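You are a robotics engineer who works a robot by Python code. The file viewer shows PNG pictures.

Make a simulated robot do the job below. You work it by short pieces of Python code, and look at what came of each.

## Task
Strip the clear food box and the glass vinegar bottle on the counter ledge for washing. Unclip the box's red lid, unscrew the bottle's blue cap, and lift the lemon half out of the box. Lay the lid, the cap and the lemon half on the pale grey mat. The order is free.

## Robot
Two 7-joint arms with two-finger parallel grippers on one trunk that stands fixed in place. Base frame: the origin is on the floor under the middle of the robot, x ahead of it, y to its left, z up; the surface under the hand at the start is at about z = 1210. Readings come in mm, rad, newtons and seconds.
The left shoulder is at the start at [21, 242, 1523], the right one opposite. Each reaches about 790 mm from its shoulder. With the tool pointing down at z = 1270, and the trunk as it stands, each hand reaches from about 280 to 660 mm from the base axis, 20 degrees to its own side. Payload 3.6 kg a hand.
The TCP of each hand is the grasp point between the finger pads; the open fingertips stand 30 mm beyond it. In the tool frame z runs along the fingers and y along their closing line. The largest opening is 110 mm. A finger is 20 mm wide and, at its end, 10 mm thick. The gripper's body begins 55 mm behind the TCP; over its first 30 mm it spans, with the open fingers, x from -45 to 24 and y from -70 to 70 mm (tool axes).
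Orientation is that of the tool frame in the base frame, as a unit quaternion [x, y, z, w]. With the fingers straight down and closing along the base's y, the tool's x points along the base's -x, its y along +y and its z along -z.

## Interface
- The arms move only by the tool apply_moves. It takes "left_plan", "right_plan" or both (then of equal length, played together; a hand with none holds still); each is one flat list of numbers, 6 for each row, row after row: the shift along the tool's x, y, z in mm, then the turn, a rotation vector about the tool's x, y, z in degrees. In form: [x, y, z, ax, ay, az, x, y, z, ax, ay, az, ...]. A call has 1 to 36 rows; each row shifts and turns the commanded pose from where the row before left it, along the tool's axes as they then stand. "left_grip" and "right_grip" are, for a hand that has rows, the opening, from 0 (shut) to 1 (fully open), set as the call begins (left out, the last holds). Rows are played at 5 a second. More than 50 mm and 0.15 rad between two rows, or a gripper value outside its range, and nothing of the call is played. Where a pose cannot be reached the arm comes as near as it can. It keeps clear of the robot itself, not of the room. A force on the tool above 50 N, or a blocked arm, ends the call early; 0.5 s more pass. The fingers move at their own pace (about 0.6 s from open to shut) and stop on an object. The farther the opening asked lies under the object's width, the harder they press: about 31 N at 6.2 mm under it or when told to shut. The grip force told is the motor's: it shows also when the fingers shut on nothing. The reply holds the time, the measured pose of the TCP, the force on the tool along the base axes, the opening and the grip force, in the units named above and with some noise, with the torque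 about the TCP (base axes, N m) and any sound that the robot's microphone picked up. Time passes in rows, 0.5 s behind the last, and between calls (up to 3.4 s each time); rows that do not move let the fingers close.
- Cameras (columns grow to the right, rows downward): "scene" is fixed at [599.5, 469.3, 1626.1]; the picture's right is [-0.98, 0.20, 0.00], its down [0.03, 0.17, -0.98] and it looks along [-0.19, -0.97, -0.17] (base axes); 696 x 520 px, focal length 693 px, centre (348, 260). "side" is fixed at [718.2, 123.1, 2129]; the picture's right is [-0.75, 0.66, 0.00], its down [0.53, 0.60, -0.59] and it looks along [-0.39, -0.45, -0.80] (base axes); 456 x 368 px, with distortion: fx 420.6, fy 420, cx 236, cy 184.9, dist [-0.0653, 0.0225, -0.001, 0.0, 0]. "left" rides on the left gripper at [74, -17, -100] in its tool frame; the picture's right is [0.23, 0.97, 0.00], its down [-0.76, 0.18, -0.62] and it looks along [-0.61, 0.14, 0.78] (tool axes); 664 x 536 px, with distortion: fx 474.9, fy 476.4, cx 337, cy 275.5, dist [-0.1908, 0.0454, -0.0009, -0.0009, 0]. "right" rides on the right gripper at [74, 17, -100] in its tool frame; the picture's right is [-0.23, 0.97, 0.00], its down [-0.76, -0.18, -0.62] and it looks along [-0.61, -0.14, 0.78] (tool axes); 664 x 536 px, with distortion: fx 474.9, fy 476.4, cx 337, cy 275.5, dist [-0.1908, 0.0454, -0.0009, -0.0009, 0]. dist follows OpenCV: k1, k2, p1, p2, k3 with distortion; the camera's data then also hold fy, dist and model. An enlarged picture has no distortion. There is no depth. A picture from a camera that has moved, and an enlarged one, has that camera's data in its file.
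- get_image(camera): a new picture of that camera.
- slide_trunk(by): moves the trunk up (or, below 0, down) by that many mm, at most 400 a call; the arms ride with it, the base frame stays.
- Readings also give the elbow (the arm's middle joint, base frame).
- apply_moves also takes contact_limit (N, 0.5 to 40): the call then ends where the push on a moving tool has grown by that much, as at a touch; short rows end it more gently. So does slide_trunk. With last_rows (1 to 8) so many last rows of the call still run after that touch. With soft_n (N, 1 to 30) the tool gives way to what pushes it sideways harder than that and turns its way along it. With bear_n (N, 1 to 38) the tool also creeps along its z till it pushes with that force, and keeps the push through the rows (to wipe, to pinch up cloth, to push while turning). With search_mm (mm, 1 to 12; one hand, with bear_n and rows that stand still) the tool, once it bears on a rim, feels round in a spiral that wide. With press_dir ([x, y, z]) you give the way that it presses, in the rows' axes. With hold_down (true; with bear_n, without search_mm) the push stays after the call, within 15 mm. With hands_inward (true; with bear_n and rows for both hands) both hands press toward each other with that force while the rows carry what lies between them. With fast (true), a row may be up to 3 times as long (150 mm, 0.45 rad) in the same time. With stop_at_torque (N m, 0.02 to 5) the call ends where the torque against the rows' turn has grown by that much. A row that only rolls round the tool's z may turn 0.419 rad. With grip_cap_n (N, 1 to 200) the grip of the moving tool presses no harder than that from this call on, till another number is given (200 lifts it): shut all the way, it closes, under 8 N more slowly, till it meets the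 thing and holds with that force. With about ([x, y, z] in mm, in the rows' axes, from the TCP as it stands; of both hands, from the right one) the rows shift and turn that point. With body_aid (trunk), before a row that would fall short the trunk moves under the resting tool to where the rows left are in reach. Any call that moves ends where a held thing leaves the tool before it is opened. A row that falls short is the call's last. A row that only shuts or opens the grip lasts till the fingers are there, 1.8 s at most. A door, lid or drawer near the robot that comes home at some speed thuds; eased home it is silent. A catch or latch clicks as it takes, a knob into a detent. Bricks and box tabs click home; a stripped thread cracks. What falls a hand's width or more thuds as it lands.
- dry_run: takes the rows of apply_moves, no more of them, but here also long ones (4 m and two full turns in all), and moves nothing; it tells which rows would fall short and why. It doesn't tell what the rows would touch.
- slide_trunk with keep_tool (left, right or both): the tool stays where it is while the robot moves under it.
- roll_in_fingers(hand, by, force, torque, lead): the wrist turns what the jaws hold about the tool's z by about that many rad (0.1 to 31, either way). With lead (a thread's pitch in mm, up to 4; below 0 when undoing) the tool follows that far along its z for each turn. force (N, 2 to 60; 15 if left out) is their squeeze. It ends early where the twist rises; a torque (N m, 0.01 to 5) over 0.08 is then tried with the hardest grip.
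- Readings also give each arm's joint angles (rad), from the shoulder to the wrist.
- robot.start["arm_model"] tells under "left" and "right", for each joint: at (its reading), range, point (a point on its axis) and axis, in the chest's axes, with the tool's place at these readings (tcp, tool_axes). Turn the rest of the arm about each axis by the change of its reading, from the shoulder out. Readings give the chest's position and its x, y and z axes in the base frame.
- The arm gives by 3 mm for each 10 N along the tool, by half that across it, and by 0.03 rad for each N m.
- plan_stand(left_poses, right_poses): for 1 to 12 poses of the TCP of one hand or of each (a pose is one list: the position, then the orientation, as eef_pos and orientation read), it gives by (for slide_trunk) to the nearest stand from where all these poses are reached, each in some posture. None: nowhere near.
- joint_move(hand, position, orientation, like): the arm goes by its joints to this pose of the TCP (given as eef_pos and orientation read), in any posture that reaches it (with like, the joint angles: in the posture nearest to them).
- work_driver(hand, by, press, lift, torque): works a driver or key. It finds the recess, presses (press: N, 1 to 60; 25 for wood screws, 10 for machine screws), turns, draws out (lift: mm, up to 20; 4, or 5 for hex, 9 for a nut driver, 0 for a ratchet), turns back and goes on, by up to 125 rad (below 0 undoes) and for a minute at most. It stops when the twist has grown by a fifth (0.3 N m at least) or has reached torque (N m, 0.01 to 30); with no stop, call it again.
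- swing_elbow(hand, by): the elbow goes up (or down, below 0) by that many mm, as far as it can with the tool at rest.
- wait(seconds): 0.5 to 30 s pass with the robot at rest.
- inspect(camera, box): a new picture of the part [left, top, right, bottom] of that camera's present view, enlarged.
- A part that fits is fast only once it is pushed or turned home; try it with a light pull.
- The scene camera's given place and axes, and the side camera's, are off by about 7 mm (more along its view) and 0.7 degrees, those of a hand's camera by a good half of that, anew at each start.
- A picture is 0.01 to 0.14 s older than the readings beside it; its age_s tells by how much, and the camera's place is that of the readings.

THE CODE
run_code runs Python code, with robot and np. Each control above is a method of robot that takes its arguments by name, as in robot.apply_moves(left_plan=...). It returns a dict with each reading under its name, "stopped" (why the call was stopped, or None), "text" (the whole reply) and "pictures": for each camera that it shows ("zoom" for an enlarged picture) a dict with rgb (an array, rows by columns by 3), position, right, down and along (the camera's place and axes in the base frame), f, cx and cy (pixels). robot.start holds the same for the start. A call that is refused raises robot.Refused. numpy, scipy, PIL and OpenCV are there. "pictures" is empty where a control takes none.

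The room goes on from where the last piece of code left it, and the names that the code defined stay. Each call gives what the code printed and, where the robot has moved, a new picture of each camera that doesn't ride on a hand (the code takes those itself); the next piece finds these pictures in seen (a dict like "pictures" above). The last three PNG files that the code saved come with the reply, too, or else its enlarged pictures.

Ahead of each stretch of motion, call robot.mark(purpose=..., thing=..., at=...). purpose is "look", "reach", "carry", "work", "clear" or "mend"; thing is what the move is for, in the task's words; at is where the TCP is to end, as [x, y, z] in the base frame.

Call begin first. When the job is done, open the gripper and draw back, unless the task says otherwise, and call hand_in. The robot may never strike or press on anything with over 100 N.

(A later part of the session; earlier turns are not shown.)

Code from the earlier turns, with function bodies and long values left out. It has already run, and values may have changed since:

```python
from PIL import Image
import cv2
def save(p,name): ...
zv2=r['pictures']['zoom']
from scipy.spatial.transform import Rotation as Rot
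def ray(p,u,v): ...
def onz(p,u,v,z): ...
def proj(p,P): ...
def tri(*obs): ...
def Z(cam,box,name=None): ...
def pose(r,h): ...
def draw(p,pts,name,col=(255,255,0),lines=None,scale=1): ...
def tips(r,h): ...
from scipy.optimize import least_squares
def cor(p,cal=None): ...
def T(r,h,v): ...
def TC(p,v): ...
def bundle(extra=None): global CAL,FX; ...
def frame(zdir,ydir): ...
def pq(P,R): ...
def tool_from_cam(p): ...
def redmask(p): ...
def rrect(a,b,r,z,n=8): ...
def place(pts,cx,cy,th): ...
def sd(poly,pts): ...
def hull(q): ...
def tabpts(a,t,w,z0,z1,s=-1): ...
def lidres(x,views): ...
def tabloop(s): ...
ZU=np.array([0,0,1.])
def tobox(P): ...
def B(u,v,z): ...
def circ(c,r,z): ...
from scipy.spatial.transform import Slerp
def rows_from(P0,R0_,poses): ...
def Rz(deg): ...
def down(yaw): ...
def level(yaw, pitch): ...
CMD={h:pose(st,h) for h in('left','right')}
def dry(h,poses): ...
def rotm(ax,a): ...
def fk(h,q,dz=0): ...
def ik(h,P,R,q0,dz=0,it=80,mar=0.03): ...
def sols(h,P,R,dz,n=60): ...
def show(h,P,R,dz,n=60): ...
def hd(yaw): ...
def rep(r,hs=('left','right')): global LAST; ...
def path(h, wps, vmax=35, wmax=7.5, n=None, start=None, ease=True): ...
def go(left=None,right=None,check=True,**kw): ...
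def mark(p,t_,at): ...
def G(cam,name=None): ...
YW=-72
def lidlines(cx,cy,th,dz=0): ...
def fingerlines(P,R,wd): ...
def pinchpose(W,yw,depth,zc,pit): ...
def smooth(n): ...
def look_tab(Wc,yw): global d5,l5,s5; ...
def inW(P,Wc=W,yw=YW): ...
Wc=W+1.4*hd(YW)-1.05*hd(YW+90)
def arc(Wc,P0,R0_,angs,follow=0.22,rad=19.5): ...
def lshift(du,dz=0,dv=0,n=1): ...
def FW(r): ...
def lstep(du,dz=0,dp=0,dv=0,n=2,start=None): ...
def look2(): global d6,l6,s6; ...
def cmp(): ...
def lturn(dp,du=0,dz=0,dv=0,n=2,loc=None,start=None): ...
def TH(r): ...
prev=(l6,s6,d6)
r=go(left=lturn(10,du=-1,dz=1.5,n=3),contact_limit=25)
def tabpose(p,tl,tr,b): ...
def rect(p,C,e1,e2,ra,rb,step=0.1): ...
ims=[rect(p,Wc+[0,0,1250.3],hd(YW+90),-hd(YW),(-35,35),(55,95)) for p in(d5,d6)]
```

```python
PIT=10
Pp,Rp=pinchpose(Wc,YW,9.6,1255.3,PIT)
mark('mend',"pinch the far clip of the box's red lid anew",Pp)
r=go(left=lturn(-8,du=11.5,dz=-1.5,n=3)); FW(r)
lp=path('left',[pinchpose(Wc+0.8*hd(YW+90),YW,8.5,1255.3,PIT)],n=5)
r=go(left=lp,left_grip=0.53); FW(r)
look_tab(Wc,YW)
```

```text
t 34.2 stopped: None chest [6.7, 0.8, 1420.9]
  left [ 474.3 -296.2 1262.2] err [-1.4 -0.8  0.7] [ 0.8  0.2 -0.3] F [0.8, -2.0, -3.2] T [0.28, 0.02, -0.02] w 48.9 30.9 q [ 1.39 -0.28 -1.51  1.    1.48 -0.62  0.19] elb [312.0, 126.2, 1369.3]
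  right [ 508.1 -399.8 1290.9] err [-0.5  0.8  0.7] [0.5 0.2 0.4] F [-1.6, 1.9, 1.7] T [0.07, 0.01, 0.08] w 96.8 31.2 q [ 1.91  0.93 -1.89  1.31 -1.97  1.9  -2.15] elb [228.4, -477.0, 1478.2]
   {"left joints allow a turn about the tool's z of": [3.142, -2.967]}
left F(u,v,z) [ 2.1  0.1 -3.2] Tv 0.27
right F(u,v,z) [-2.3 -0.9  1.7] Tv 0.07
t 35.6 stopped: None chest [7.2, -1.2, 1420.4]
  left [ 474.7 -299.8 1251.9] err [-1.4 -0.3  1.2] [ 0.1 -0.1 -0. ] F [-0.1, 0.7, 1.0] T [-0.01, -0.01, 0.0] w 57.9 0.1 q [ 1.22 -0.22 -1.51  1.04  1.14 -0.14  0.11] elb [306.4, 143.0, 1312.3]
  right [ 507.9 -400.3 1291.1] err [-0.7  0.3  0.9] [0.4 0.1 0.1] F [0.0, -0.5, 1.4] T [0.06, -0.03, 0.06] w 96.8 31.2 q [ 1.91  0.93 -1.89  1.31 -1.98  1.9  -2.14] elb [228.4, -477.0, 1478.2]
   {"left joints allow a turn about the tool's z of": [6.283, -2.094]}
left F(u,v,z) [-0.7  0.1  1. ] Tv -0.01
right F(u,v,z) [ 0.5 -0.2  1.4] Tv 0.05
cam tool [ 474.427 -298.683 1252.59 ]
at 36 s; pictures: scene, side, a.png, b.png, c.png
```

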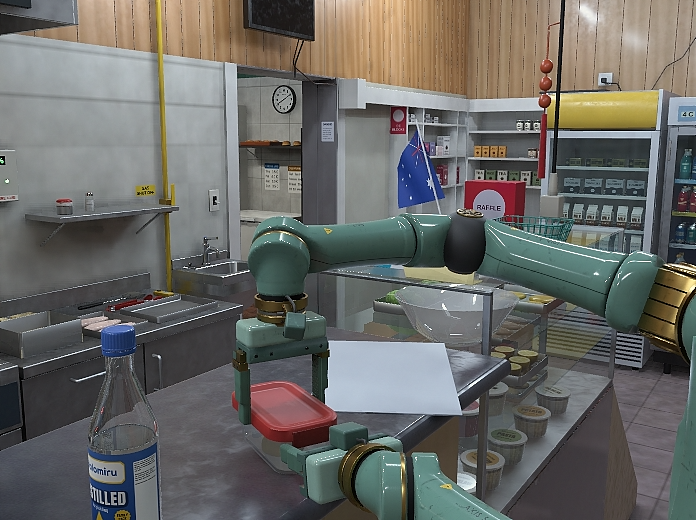

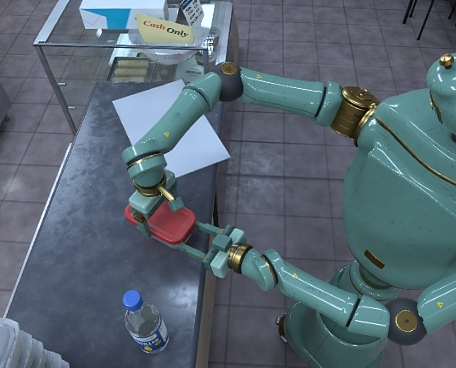

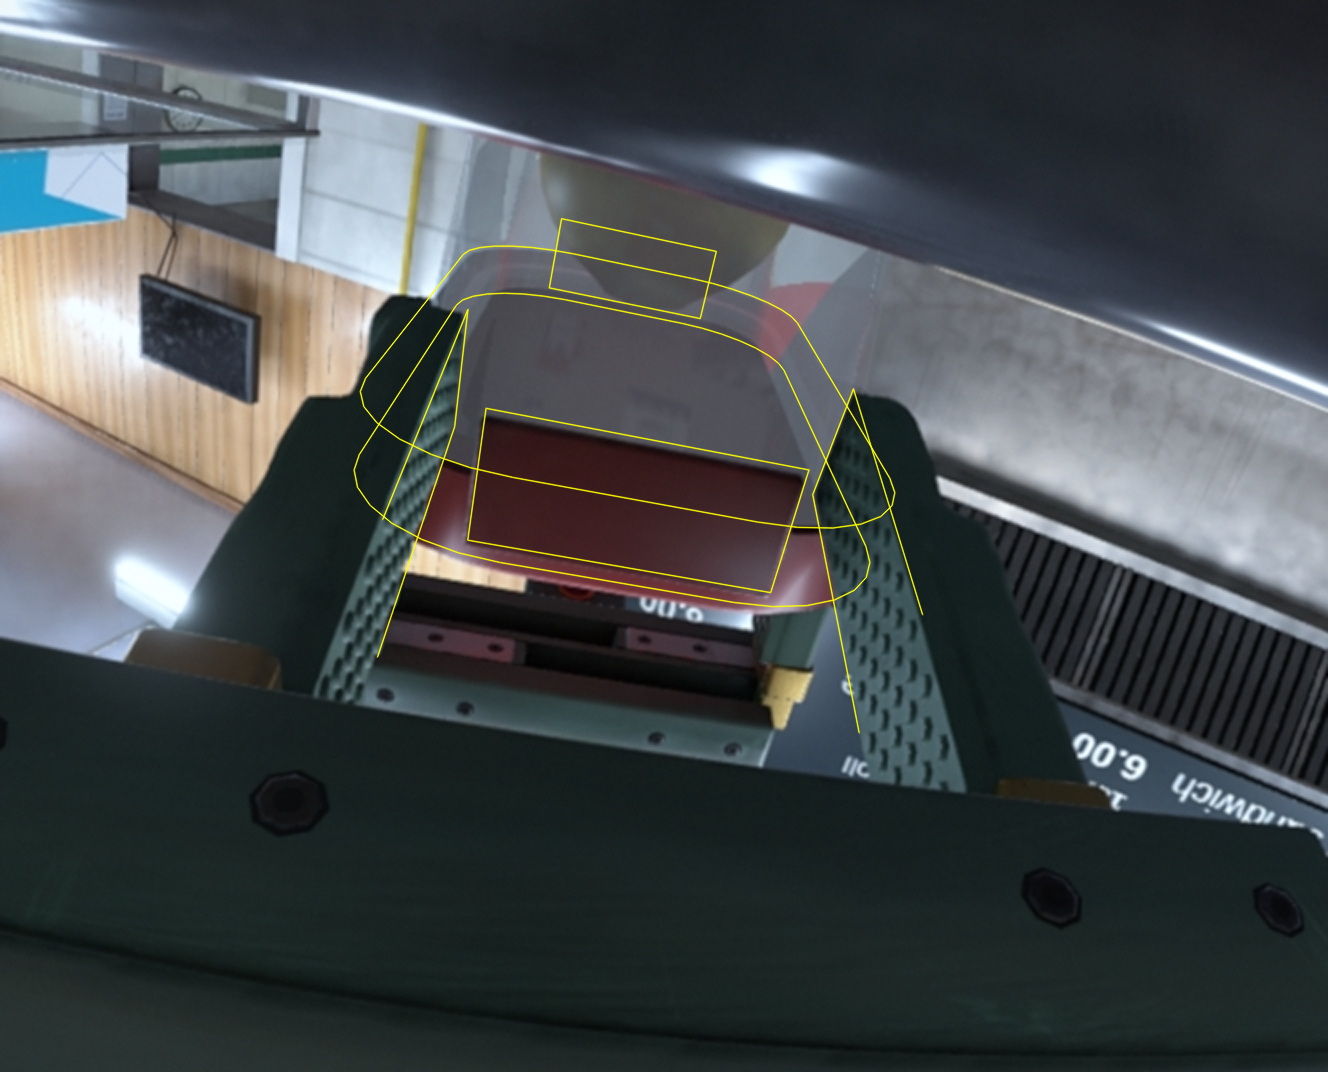

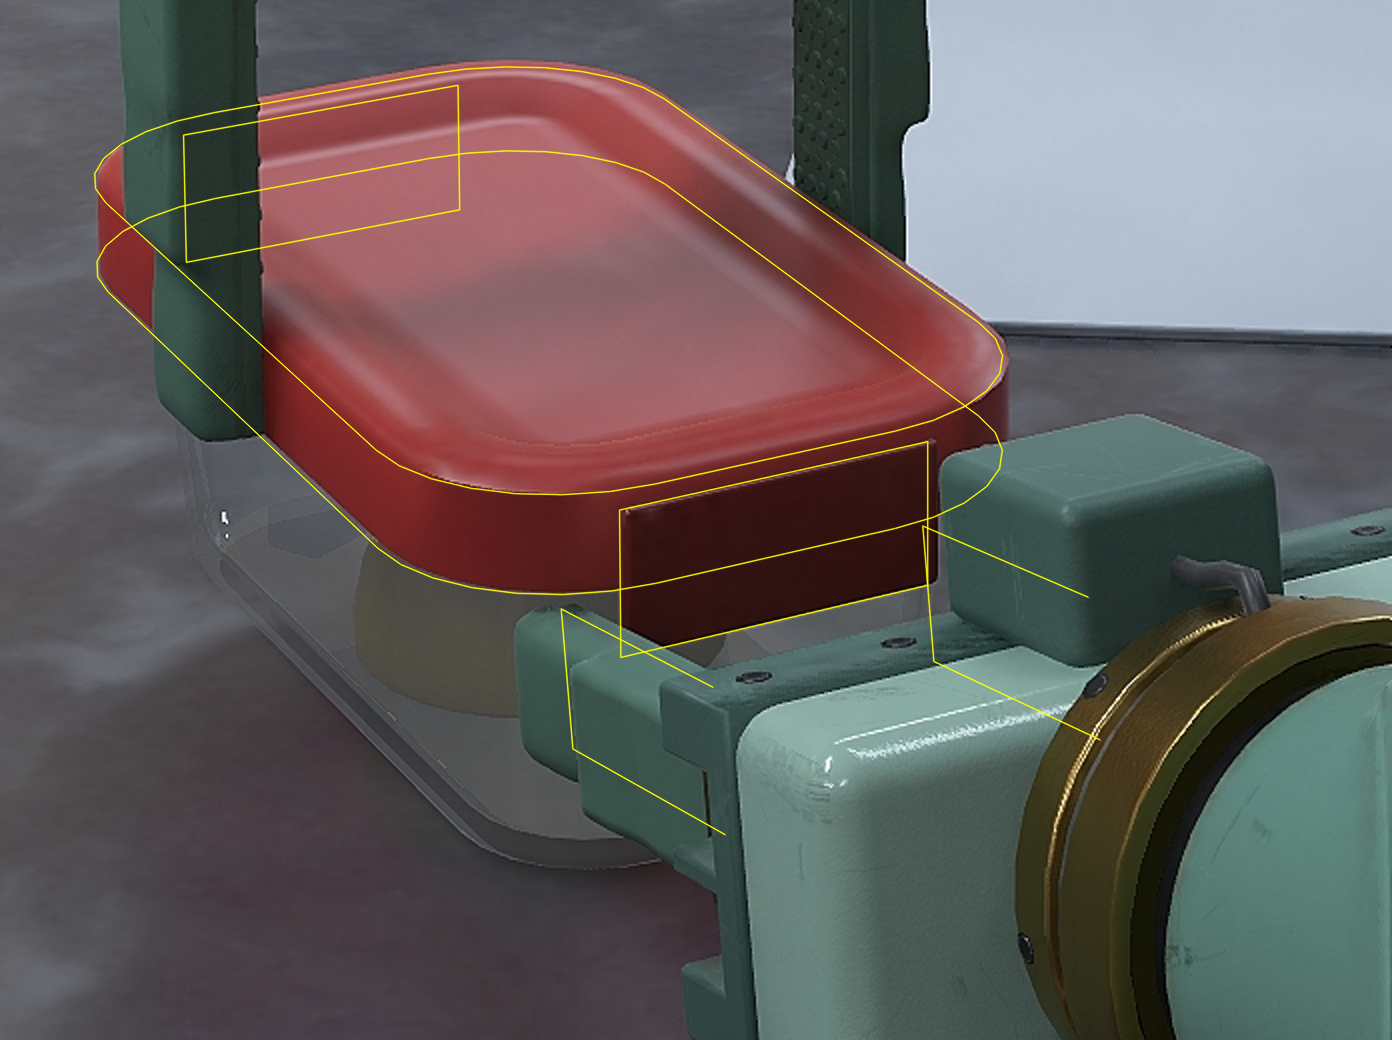

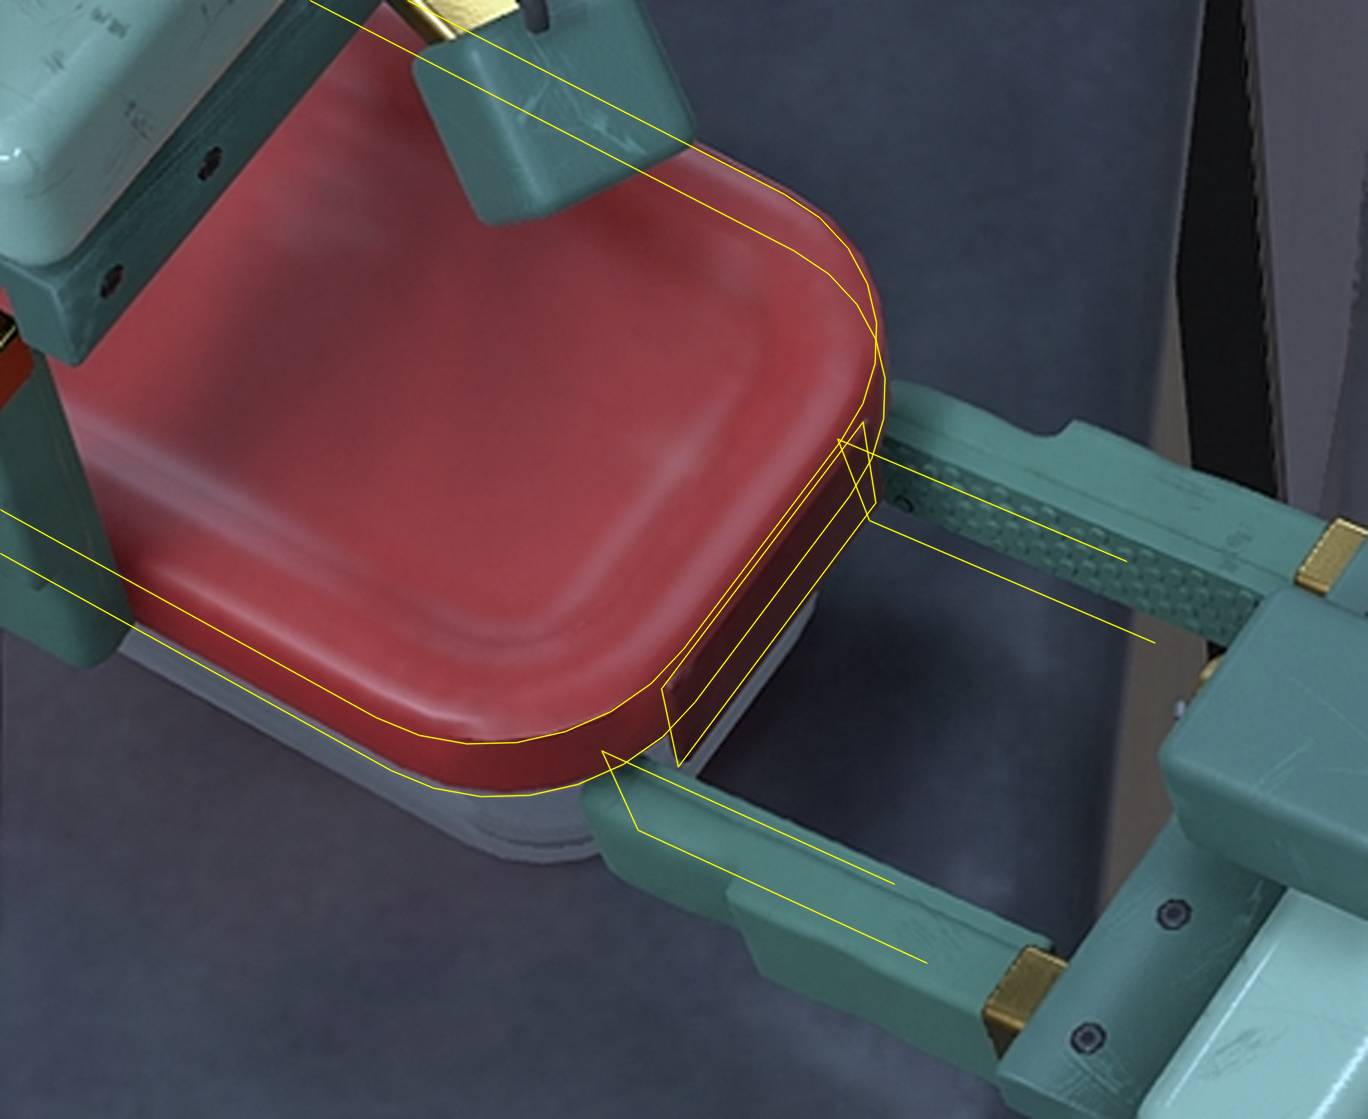

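```python
def tabang(name='a.png'):
    global d7
    d7=Z('side',[150,205,226,267]); im=rect(d7,Wc+[0,0,1250.3],hd(YW+90),-hd(YW),(-45,45),(55,115))
    Image.fromarray(np.clip(im*1.5,0,255).astype(np.uint8)).save(name)
    pr=im[:,350:550].astype(float).mean(1); g=np.gradient(pr[:,2]); i=np.argmax(g[250:])+250; gr=np.gradient(pr[:,0]); j=np.argmin(gr[:i-20])
    print('bottom edge',55+i*.1,'top edge',55+j*.1,'diff',round((i-j)*.1,1))
mark('work',"unclip the far clip of the box's red lid",CMD['left'][0]-18*hd(YW)+[0,0,12])
r=go(left=[CMD['left']],left_grip=0.0,check=False); FW(r)
look2(); prev=(l6,s6,d6)
lp=lstep(-19,1.0,1.0,3.0,n=7); Pr,Rr=CMD['right']
r=go(left=lp,right=[(Pr-[0,0,1.5],Rr)]*7,contact_limit=38); FW(r); TH(r)
look2(); cmp(); tabang('b.png')
```

```text
t 36.4 stopped: None chest [7.4, -1.4, 1420.4]
  left [ 475.5 -299.6 1250.3] err [-0.6 -0.1 -0.4] [ 0.2 -0.1  0.3] F [0.8, -0.3, 0.5] T [-0.05, -0.03, 0.01] w 49.1 30.8 q [ 1.21 -0.22 -1.5   1.04  1.14 -0.14  0.11] elb [304.9, 143.2, 1315.6]
  right [ 507.9 -400.5 1291.1] err [-0.7  0.1  0.9] [0.4 0.1 0.4] F [-1.8, -0.3, 3.0] T [0.13, 0.03, 0.12] w 96.8 30.6 q [ 1.91  0.93 -1.89  1.31 -1.98  1.9  -2.14] elb [228.4, -477.0, 1478.2]
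   {"left joints allow a turn about the tool's z of": [6.283, -2.094]}
left F(u,v,z) [0.5 0.7 0.5] Tv -0.06
right F(u,v,z) [-0.3 -1.8  3. ] Tv 0.13
t 38.2 stopped: None chest [6.8, -1.4, 1420.4]
  left [ 470.6 -290.5 1255.1] err [ -2.5 -10.    3. ] [0.3 0.  0.1] F [13.0, -29.5, -0.5] T [0.04, 0.15, 0.06] w 49.1 31.1 q [ 1.17 -0.19 -1.43  1.12  1.08 -0.24  0.15] elb [303.5, 153.4, 1303.4]
  right [ 506.2 -391.4 1293.3] err [-2.4  9.2  4.6] [1.4 0.7 1. ] F [-12.9, 26.6, 7.4] T [0.33, 0.09, 0.24] w 96.8 31.1 q [ 1.91  0.92 -1.88  1.33 -1.96  1.9  -2.14] elb [228.3, -475.4, 1479.6]
   {"left joints allow a turn about the tool's z of": [6.283, -1.92], "right joints allow a turn about the tool's z of": [5.411, -0.873]}
left F(u,v,z) [32.1  3.2 -0.5] Tv 0.08
right F(u,v,z) [-29.3  -4.    7.4] Tv 0.34
hinge torque -0.51 pitch 11.3
bottom edge 94.2 top edge 85.6 diff 8.6
at 38 s; pictures: scene, side, a.png, c.png, b.png
```

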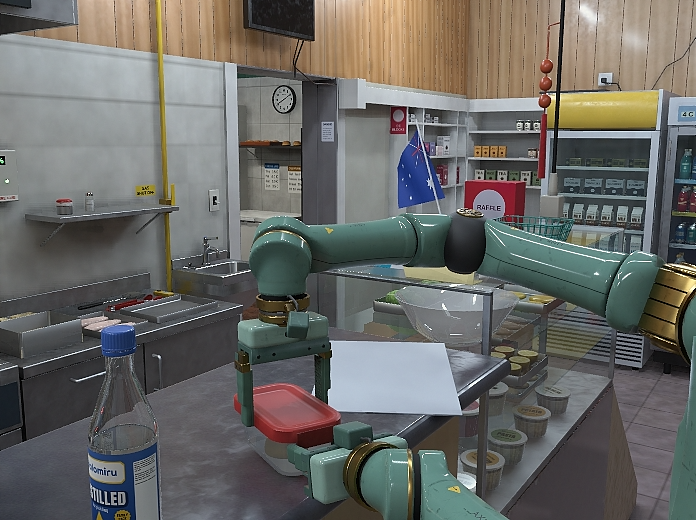

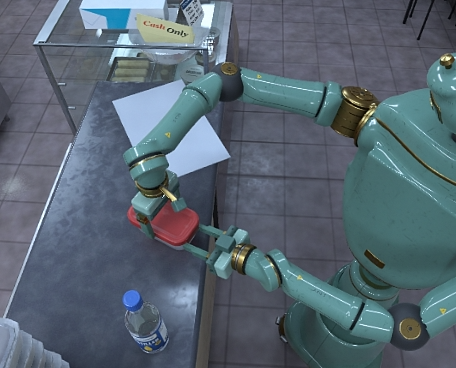

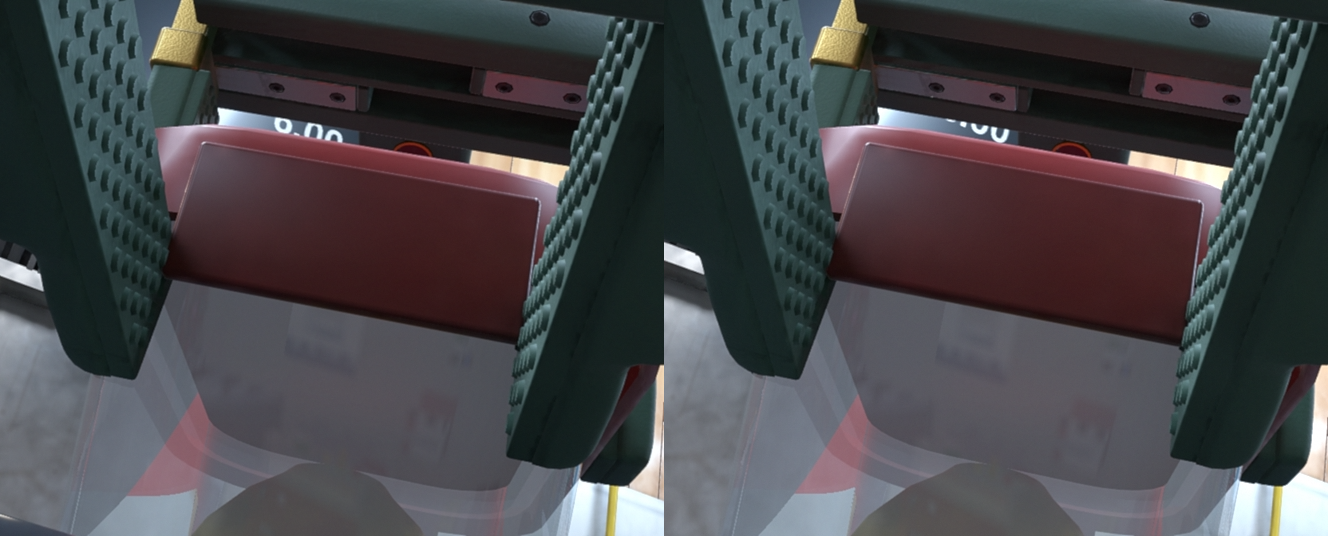

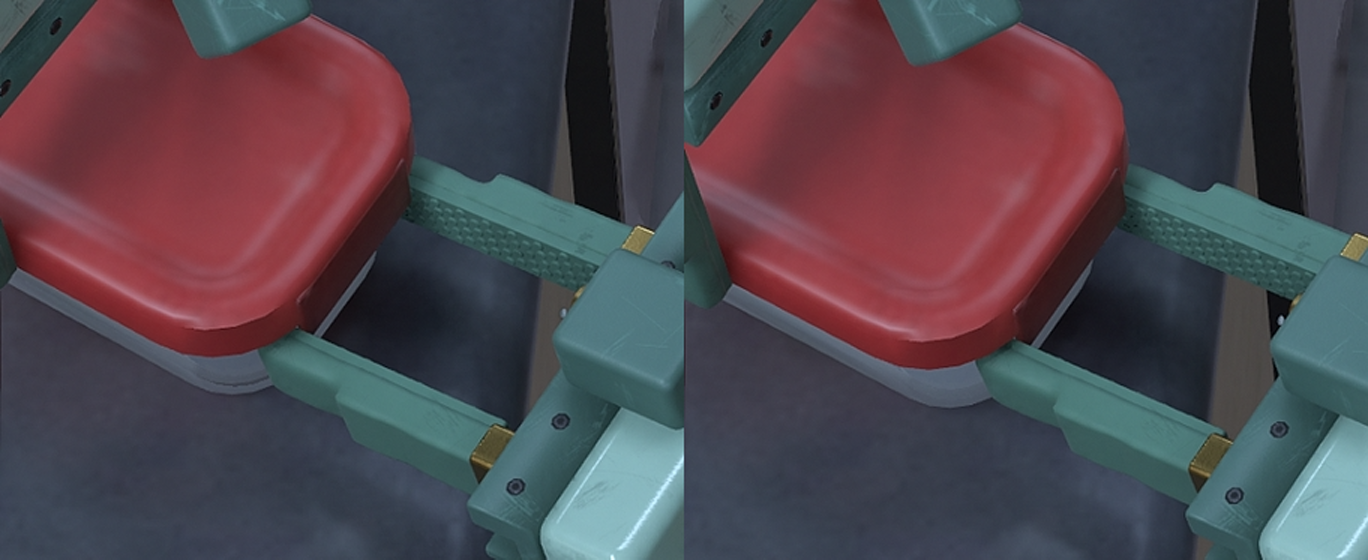

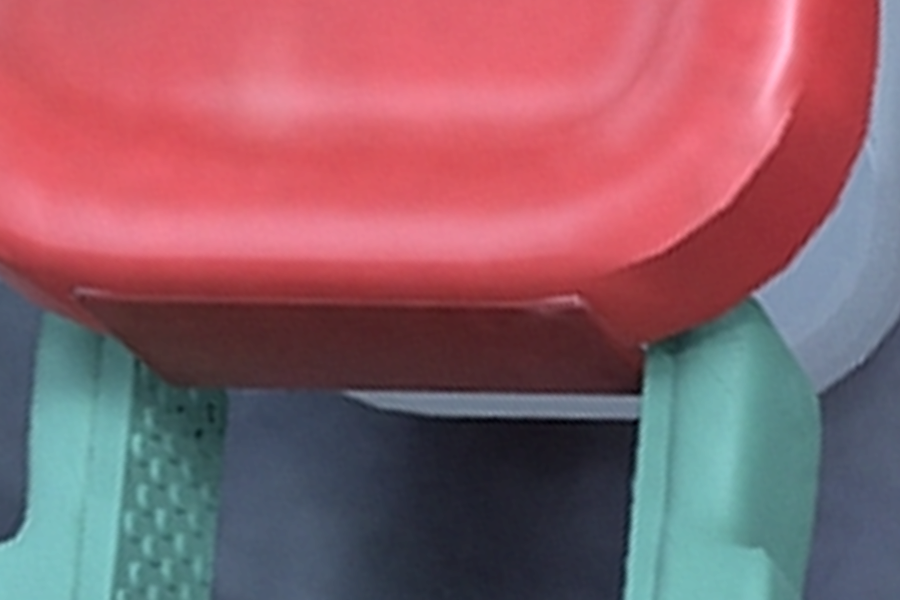

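```python
prev=(l6,s6,d6)
r=go(left=lstep(-4.5,0.5,2.5,1.0,n=2),contact_limit=12); FW(r); TH(r)
look2(); cmp(); tabang('b.png')
```

```text
t 39.1 stopped: None chest [5.9, 0.3, 1420.3]
  left [ 470.8 -282.7 1257.1] err [-1.9 -6.6  3.5] [-0.2  0.  -0.2] F [8.9, -23.7, -0.9] T [0.05, -0.01, 0.05] w 49.1 31.4 q [ 1.18 -0.17 -1.42  1.15  1.09 -0.3   0.18] elb [306.6, 160.8, 1305.2]
  right [ 506.6 -391.3 1293.3] err [-2.   9.3  4.6] [1.6 0.7 0.6] F [-9.9, 24.8, 7.5] T [0.45, 0.18, 0.11] w 96.8 31.3 q [ 1.91  0.92 -1.88  1.32 -1.96  1.91 -2.14] elb [228.3, -475.4, 1479.6]
   {"left joints allow a turn about the tool's z of": [6.283, -1.92]}
left F(u,v,z) [25.3  1.1 -0.9] Tv 0.04
right F(u,v,z) [-26.6  -1.8   7.5] Tv 0.48
hinge torque -0.415 pitch 13.3
bottom edge 94.30000000000001 top edge 85.6 diff 8.7
at 39 s; pictures: scene, side, a.png, c.png, b.png
```

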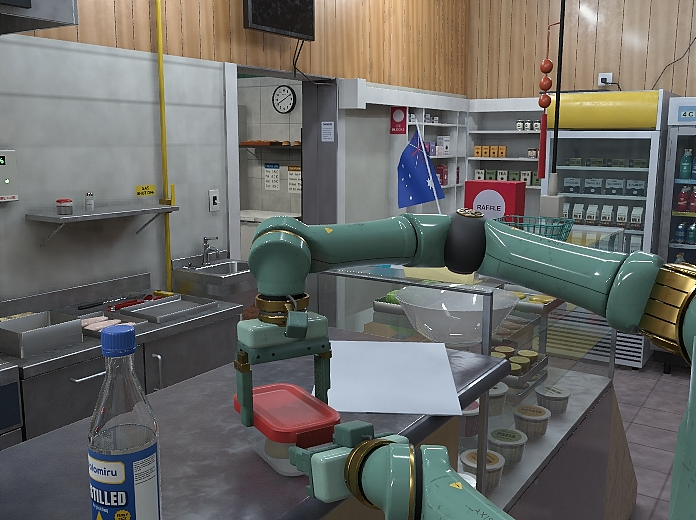

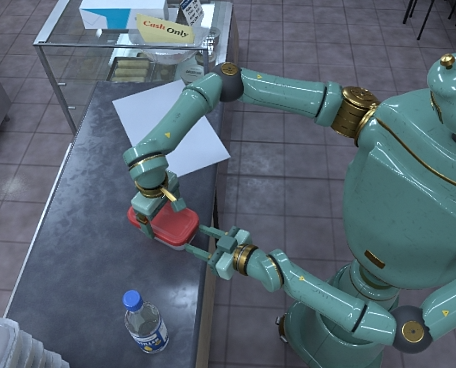

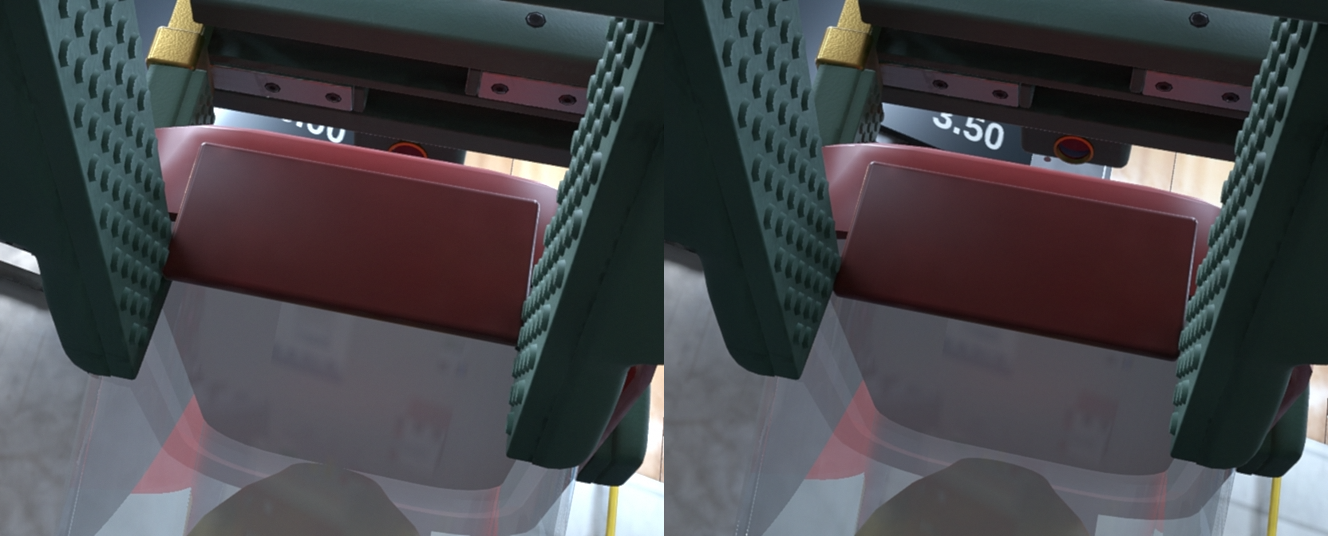

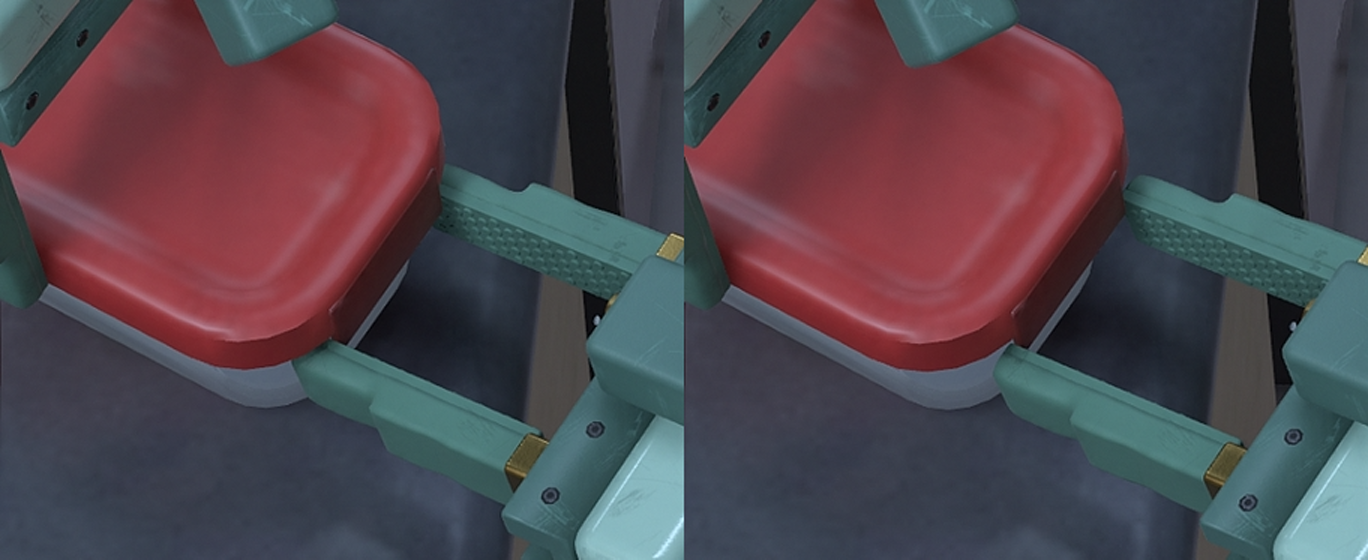

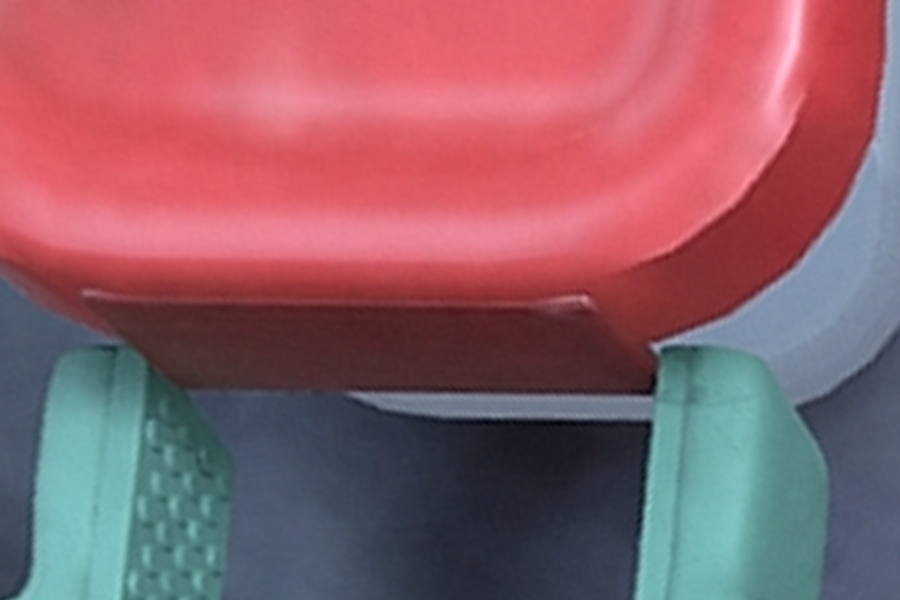

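```python
print('outer edge x-y',[(lambda P:round(P[0]-P[1],1))(onz(cor(zv2),u/2,v/2,1195)) for u,v in((897,2),(815,743))])
C2=np.array([518,-350,0.])
Pl,Rl2=pinchpose(C2,YW,84.4-17,1246.5,8)
Pr,Rr=CMD['right']; Pr2=Pr+(C2-Wc)
mark('mend',"hold the clear food box's body with the left hand",Pl)
rp=[(Pr-hd(YW)*k,Rr) for k in(5,10,14.5)]
st0=(rp[-1][0],Rr); n=12; ss=smooth(n)
rp2=[];lp2=[]
Pl0,Rl0=CMD['left']; sl=Slerp([0,1],Rot.from_matrix([Rl0,Rl2]))
for i,s_ in enumerate(ss):
    s2=max(0,(s_-ss[1])/(1-ss[1]))
    p=st0[0]+(Pr2-st0[0])*s2; p[2]=Pr[2]+[0,2,6,6,6,6,6,6,6,6,4,1.0][i]; rp2.append((p,Rr))
    s3=min(1,i/4); pl=Pl0+(Pl-Pl0)*s2; pl[2]=Pl0[2]+(Pl[2]-Pl0[2])*s3; lp2.append((pl,sl(s3).as_matrix()))
print(robot.dry_run(left_plan=rows_from(*CMD['left'],[CMD['left']]*3+lp2),right_plan=rows_from(*CMD['right'],rp+rp2))['text'])
r=go(right=rp); FW(r)
r=go(left=lp2,right=rp2,left_grip=0.92,contact_limit=12); FW(r)
look_tab(C2,YW)
```

```text
outer edge x-y [np.float64(742.0), np.float64(741.4)]
every row is in reach
t 40.0 stopped: None chest [7.3, -0.0, 1420.8]
  left [ 470.1 -277.7 1255. ] err [-2.6 -1.6  1.4] [-0.  -0.2 -0.4] F [-0.7, -4.4, -2.2] T [-0.01, -0.12, -0.16] w 49.1 30.8 q [ 1.18 -0.14 -1.42  1.18  1.09 -0.31  0.18] elb [308.2, 168.6, 1301.7]
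  right [ 504.7 -385.3 1292.2] err [0.6 1.5 3.5] [0.7 0.2 0.1] F [1.0, 2.5, 6.1] T [0.3, 0.09, -0.01] w 96.8 31.2 q [ 1.91  0.93 -1.88  1.36 -1.97  1.9  -2.09] elb [228.1, -476.5, 1476.6]
   {"right joints allow a turn about the tool's z of": [5.411, -0.873]}
left F(u,v,z) [ 4.  -2.  -2.2] Tv -0.05
right F(u,v,z) [-2.1  1.7  6.1] Tv 0.31
t 44.3 stopped: None chest [7.1, -0.2, 1420.9]
  left [ 500.5 -303.8 1242.3] err [-2.6  0.5  1.5] [ 0.2  0.1 -0.2] F [0.0, 0.0, 0.2] T [-0.06, 0.0, 0.02] w 100.5 0.1 q [ 1.43 -0.34 -1.97  0.8   1.16  0.27  0.38] elb [303.2, 110.6, 1364.9]
  right [ 518.1 -349.7 1290.7] err [-0.1 -0.8  1. ] [ 0.5  0.1 -0. ] F [-0.8, -1.2, 2.5] T [0.11, 0.05, 0.04] w 96.8 31.2 q [ 1.88  0.84 -1.85  1.34 -1.96  1.89 -2.02] elb [248.4, -453.7, 1481.2]
   {"left joints allow a turn about the tool's z of": [5.061, -2.793], "right joints allow a turn about the tool's z of": [5.411, -1.047]}
left F(u,v,z) [0.  0.  0.2] Tv -0.06
right F(u,v,z) [ 0.9 -1.1  2.5] Tv 0.12
cam tool [ 500.41  -304.756 1244.716]
at 44 s; pictures: scene, side, a.png, b.png, c.png
```

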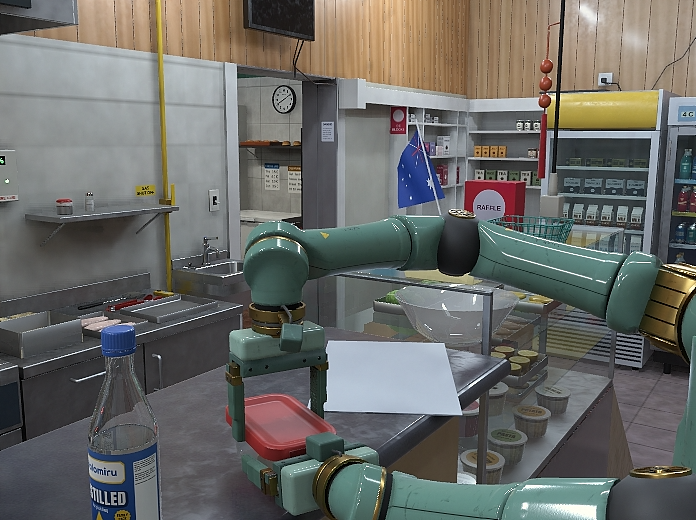

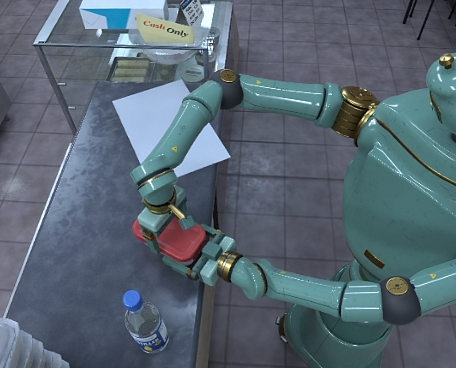

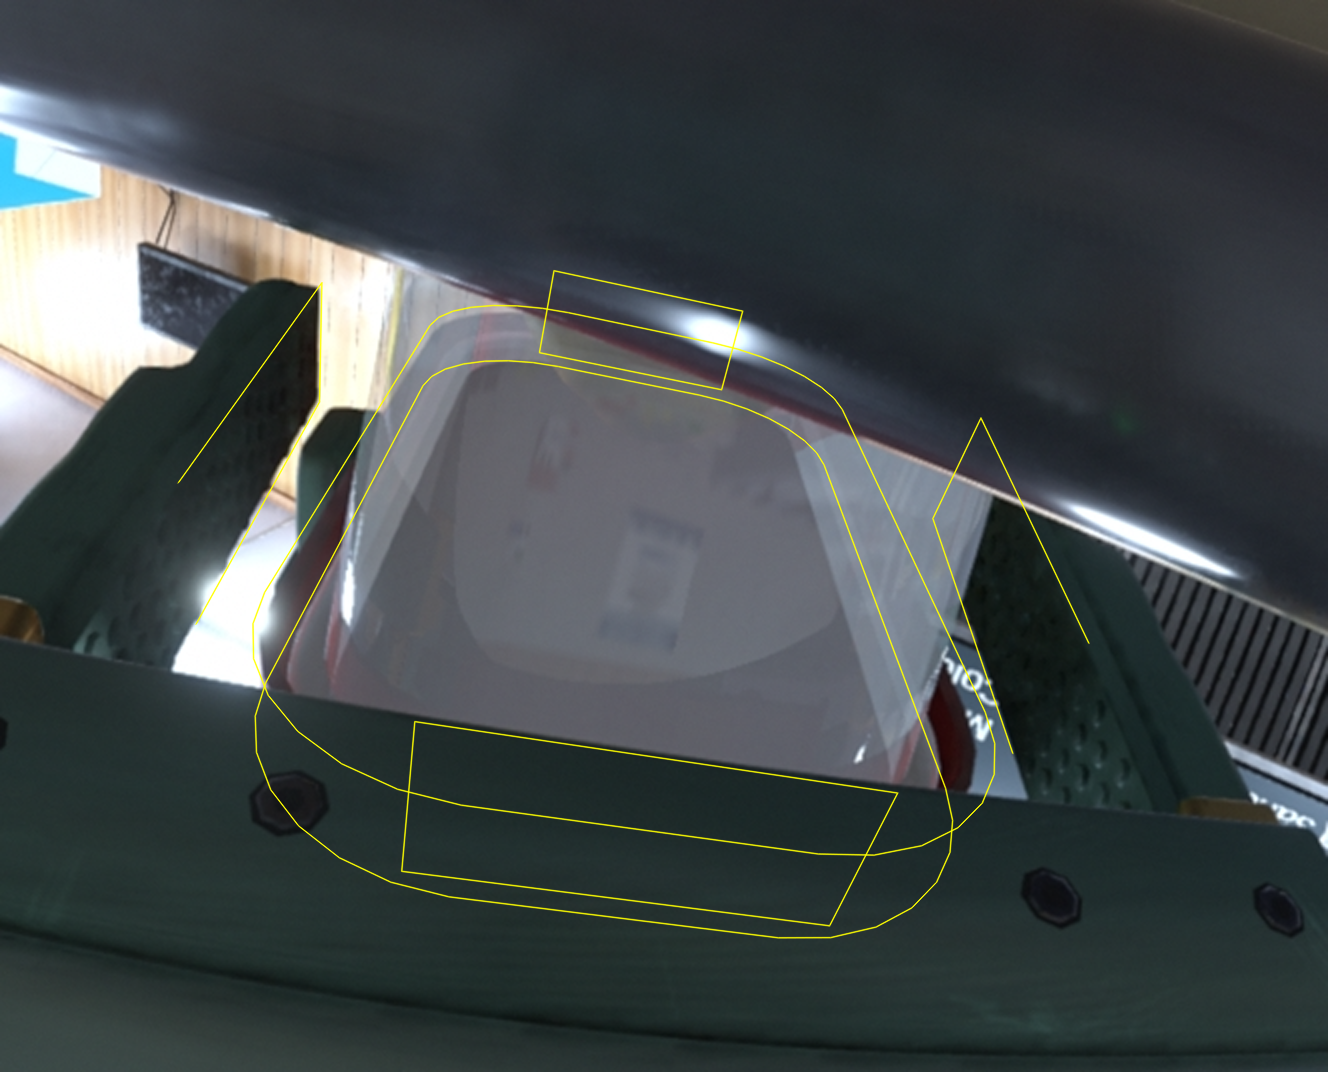

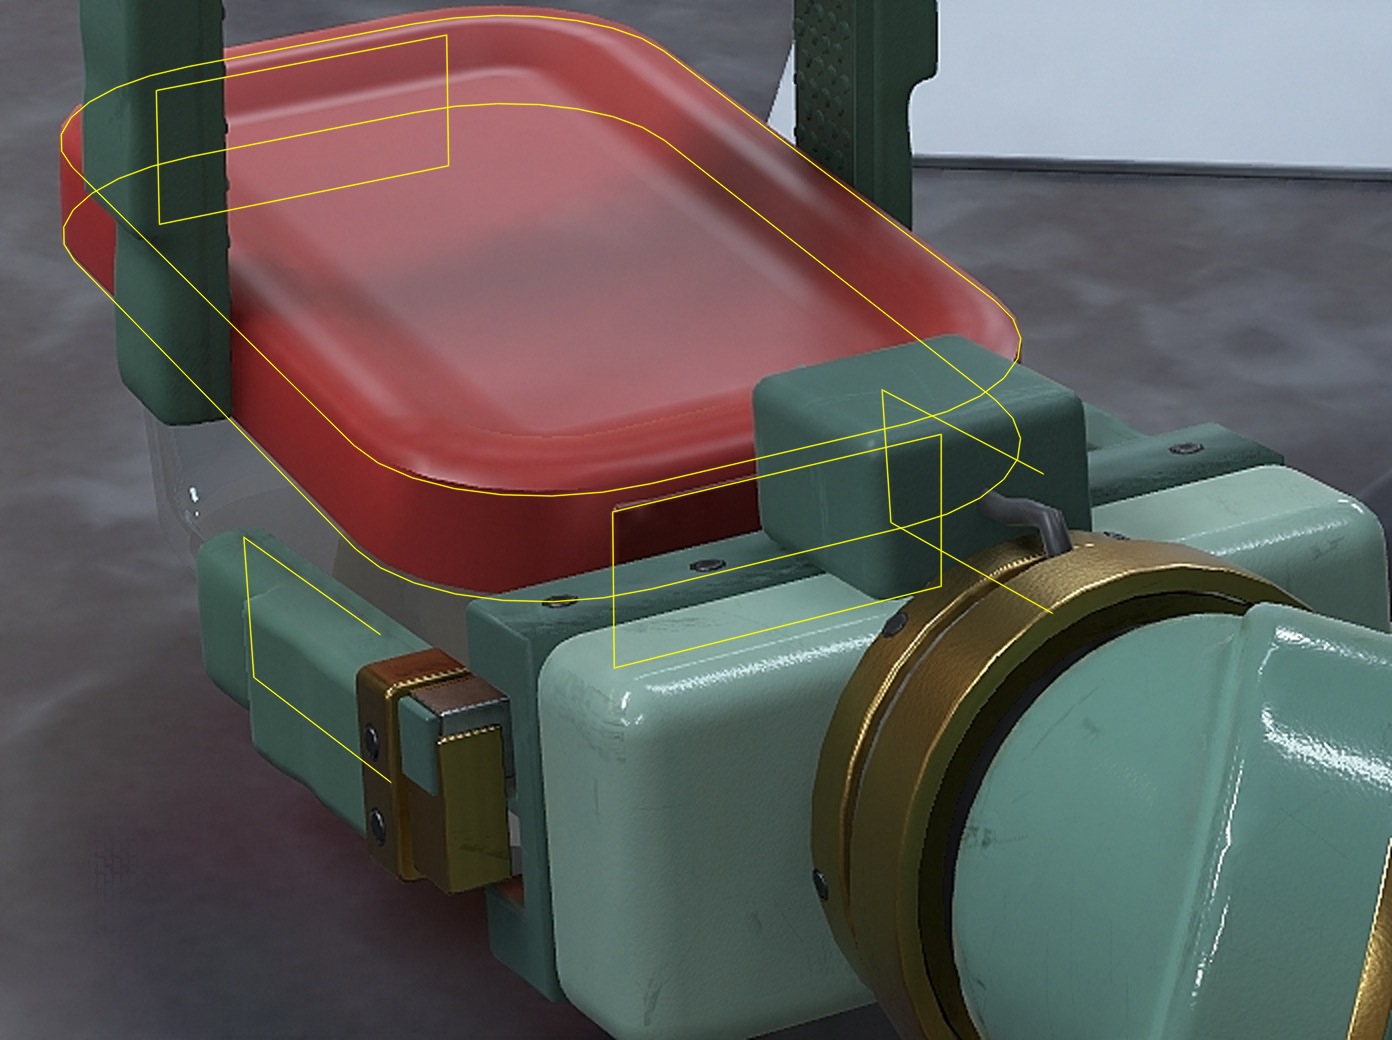

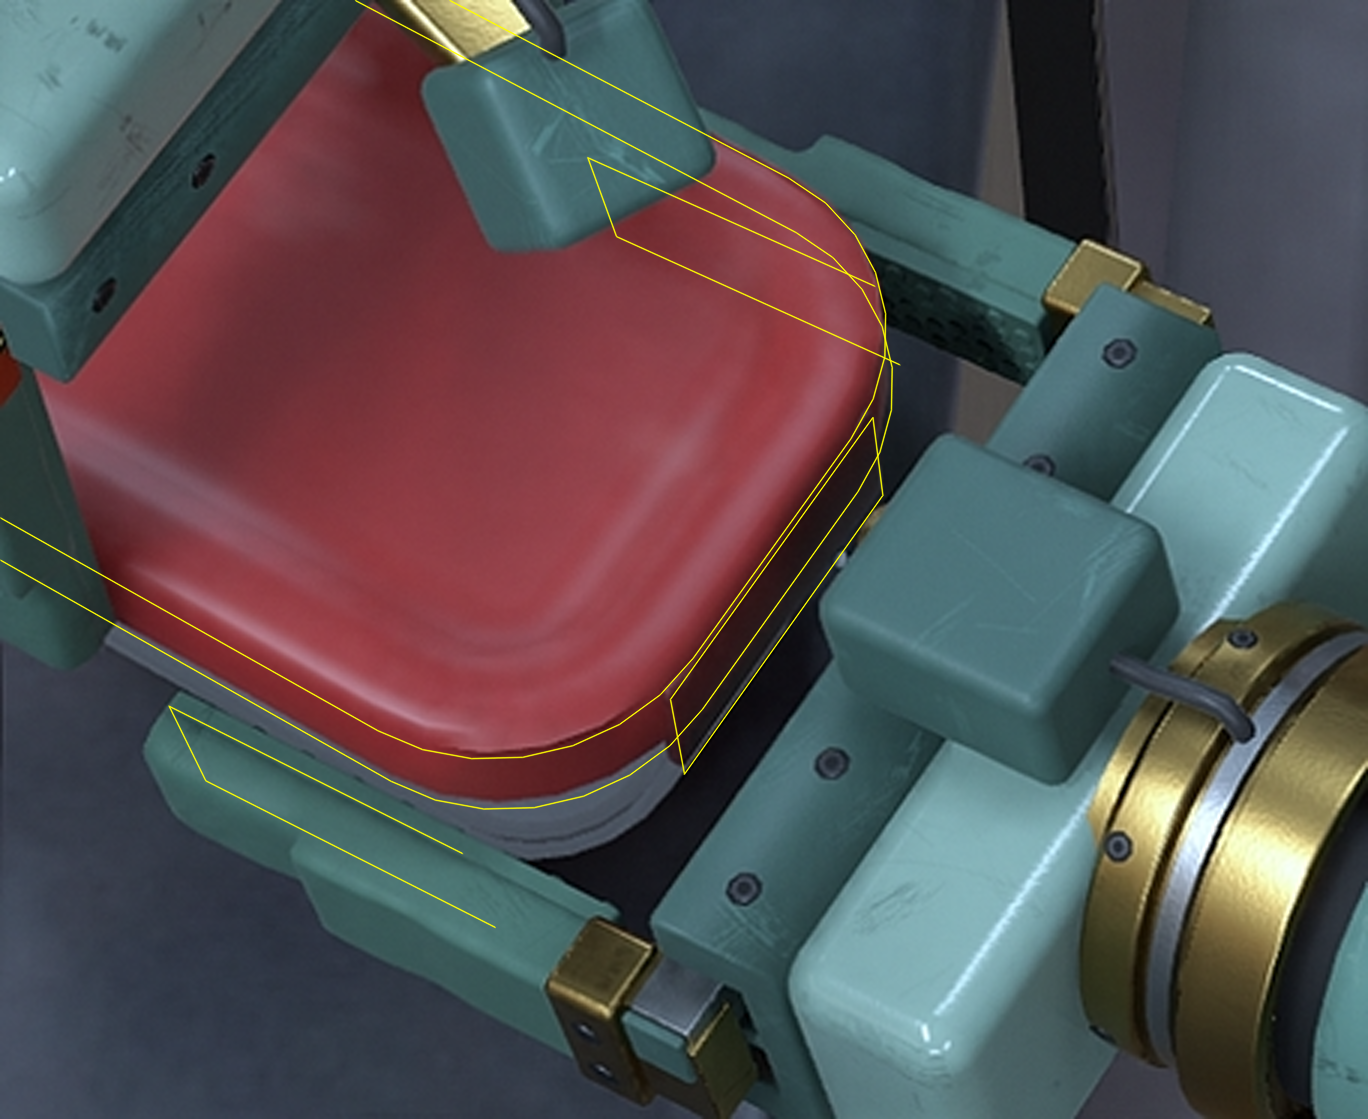

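```python
def rstep(dz,du=0,dp=0,droll=0,n=2,start=None):
    P,R=start or CMD['right']; C=P+R@[0,0,22.]; out=[]
    for i in range(n):
        s_=(i+1)/n; Rn=Rot.from_rotvec(hd(YW+90)*np.radians(dp*s_)+hd(YW)*np.radians(droll*s_)).as_matrix()@R
        out.append((C+(du*hd(YW)+dz*ZU)*s_-Rn@[0,0,22.],Rn))
    return out
mark('work',"unclip the box's red lid",CMD['right'][0]+[0,0,30])
r=go(left=lshift(0,0,1.2),left_grip=0.0,check=False); FW(r)
sA=Z('scene',[210,370,370,500])
if 70<r['left_width']<84:
    r=go(right=rstep(12,n=4),contact_limit=22); FW(r)
sB=Z('scene',[210,370,370,500]); Image.fromarray(np.hstack([sA['rgb'],sB['rgb']])).save('a.png')
```

```text
t 45.1 stopped: None chest [7.0, -0.0, 1420.9]
  left [ 501.3 -302.5 1243.2] err [-3.   1.4  2.4] [ 0.1  0.  -0. ] F [2.9, 0.2, 2.4] T [-0.04, -0.02, -0.03] w 78.7 30.9 q [ 1.43 -0.34 -1.97  0.8   1.16  0.27  0.39] elb [303.2, 110.6, 1364.9]
  right [ 517.7 -349.4 1290.7] err [-0.5 -0.5  1. ] [0.5 0.2 0.3] F [-1.4, -0.4, 1.5] T [0.12, 0.0, 0.05] w 96.8 30.2 q [ 1.88  0.84 -1.85  1.34 -1.96  1.89 -2.03] elb [248.4, -453.7, 1481.2]
   {"left joints allow a turn about the tool's z of": [5.061, -2.618]}
left F(u,v,z) [0.7 2.8 2.4] Tv -0.04
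right F(u,v,z) [-0.1 -1.5  1.5] Tv 0.11
t 46.4 stopped: None chest [7.3, -0.0, 1420.9]
  left [ 501.3 -302.4 1243.2] err [-3.   1.5  2.4] [ 0.1 -0.   0. ] F [0.9, 0.1, 2.9] T [0.03, -0.04, 0.04] w 78.7 31.5 q [ 1.43 -0.34 -1.97  0.8   1.16  0.27  0.38] elb [303.2, 110.6, 1364.9]
  right [ 518.3 -348.4 1302.7] err [0.1 0.5 1. ] [0.3 0.2 0.1] F [-0.1, -1.3, -0.5] T [0.0, 0.01, -0.02] w 96.8 30.8 q [ 1.91  0.83 -1.86  1.33 -1.96  1.92 -2.04] elb [248.0, -451.1, 1485.0]
   {"right joints allow a turn about the tool's z of": [5.411, -0.873], 'heard': 'pop'}
left F(u,v,z) [0.2 0.9 2.9] Tv 0.02
right F(u,v,z) [ 1.2 -0.5 -0.5] Tv 0.0
at 46 s; pictures: scene, side, a.png
```

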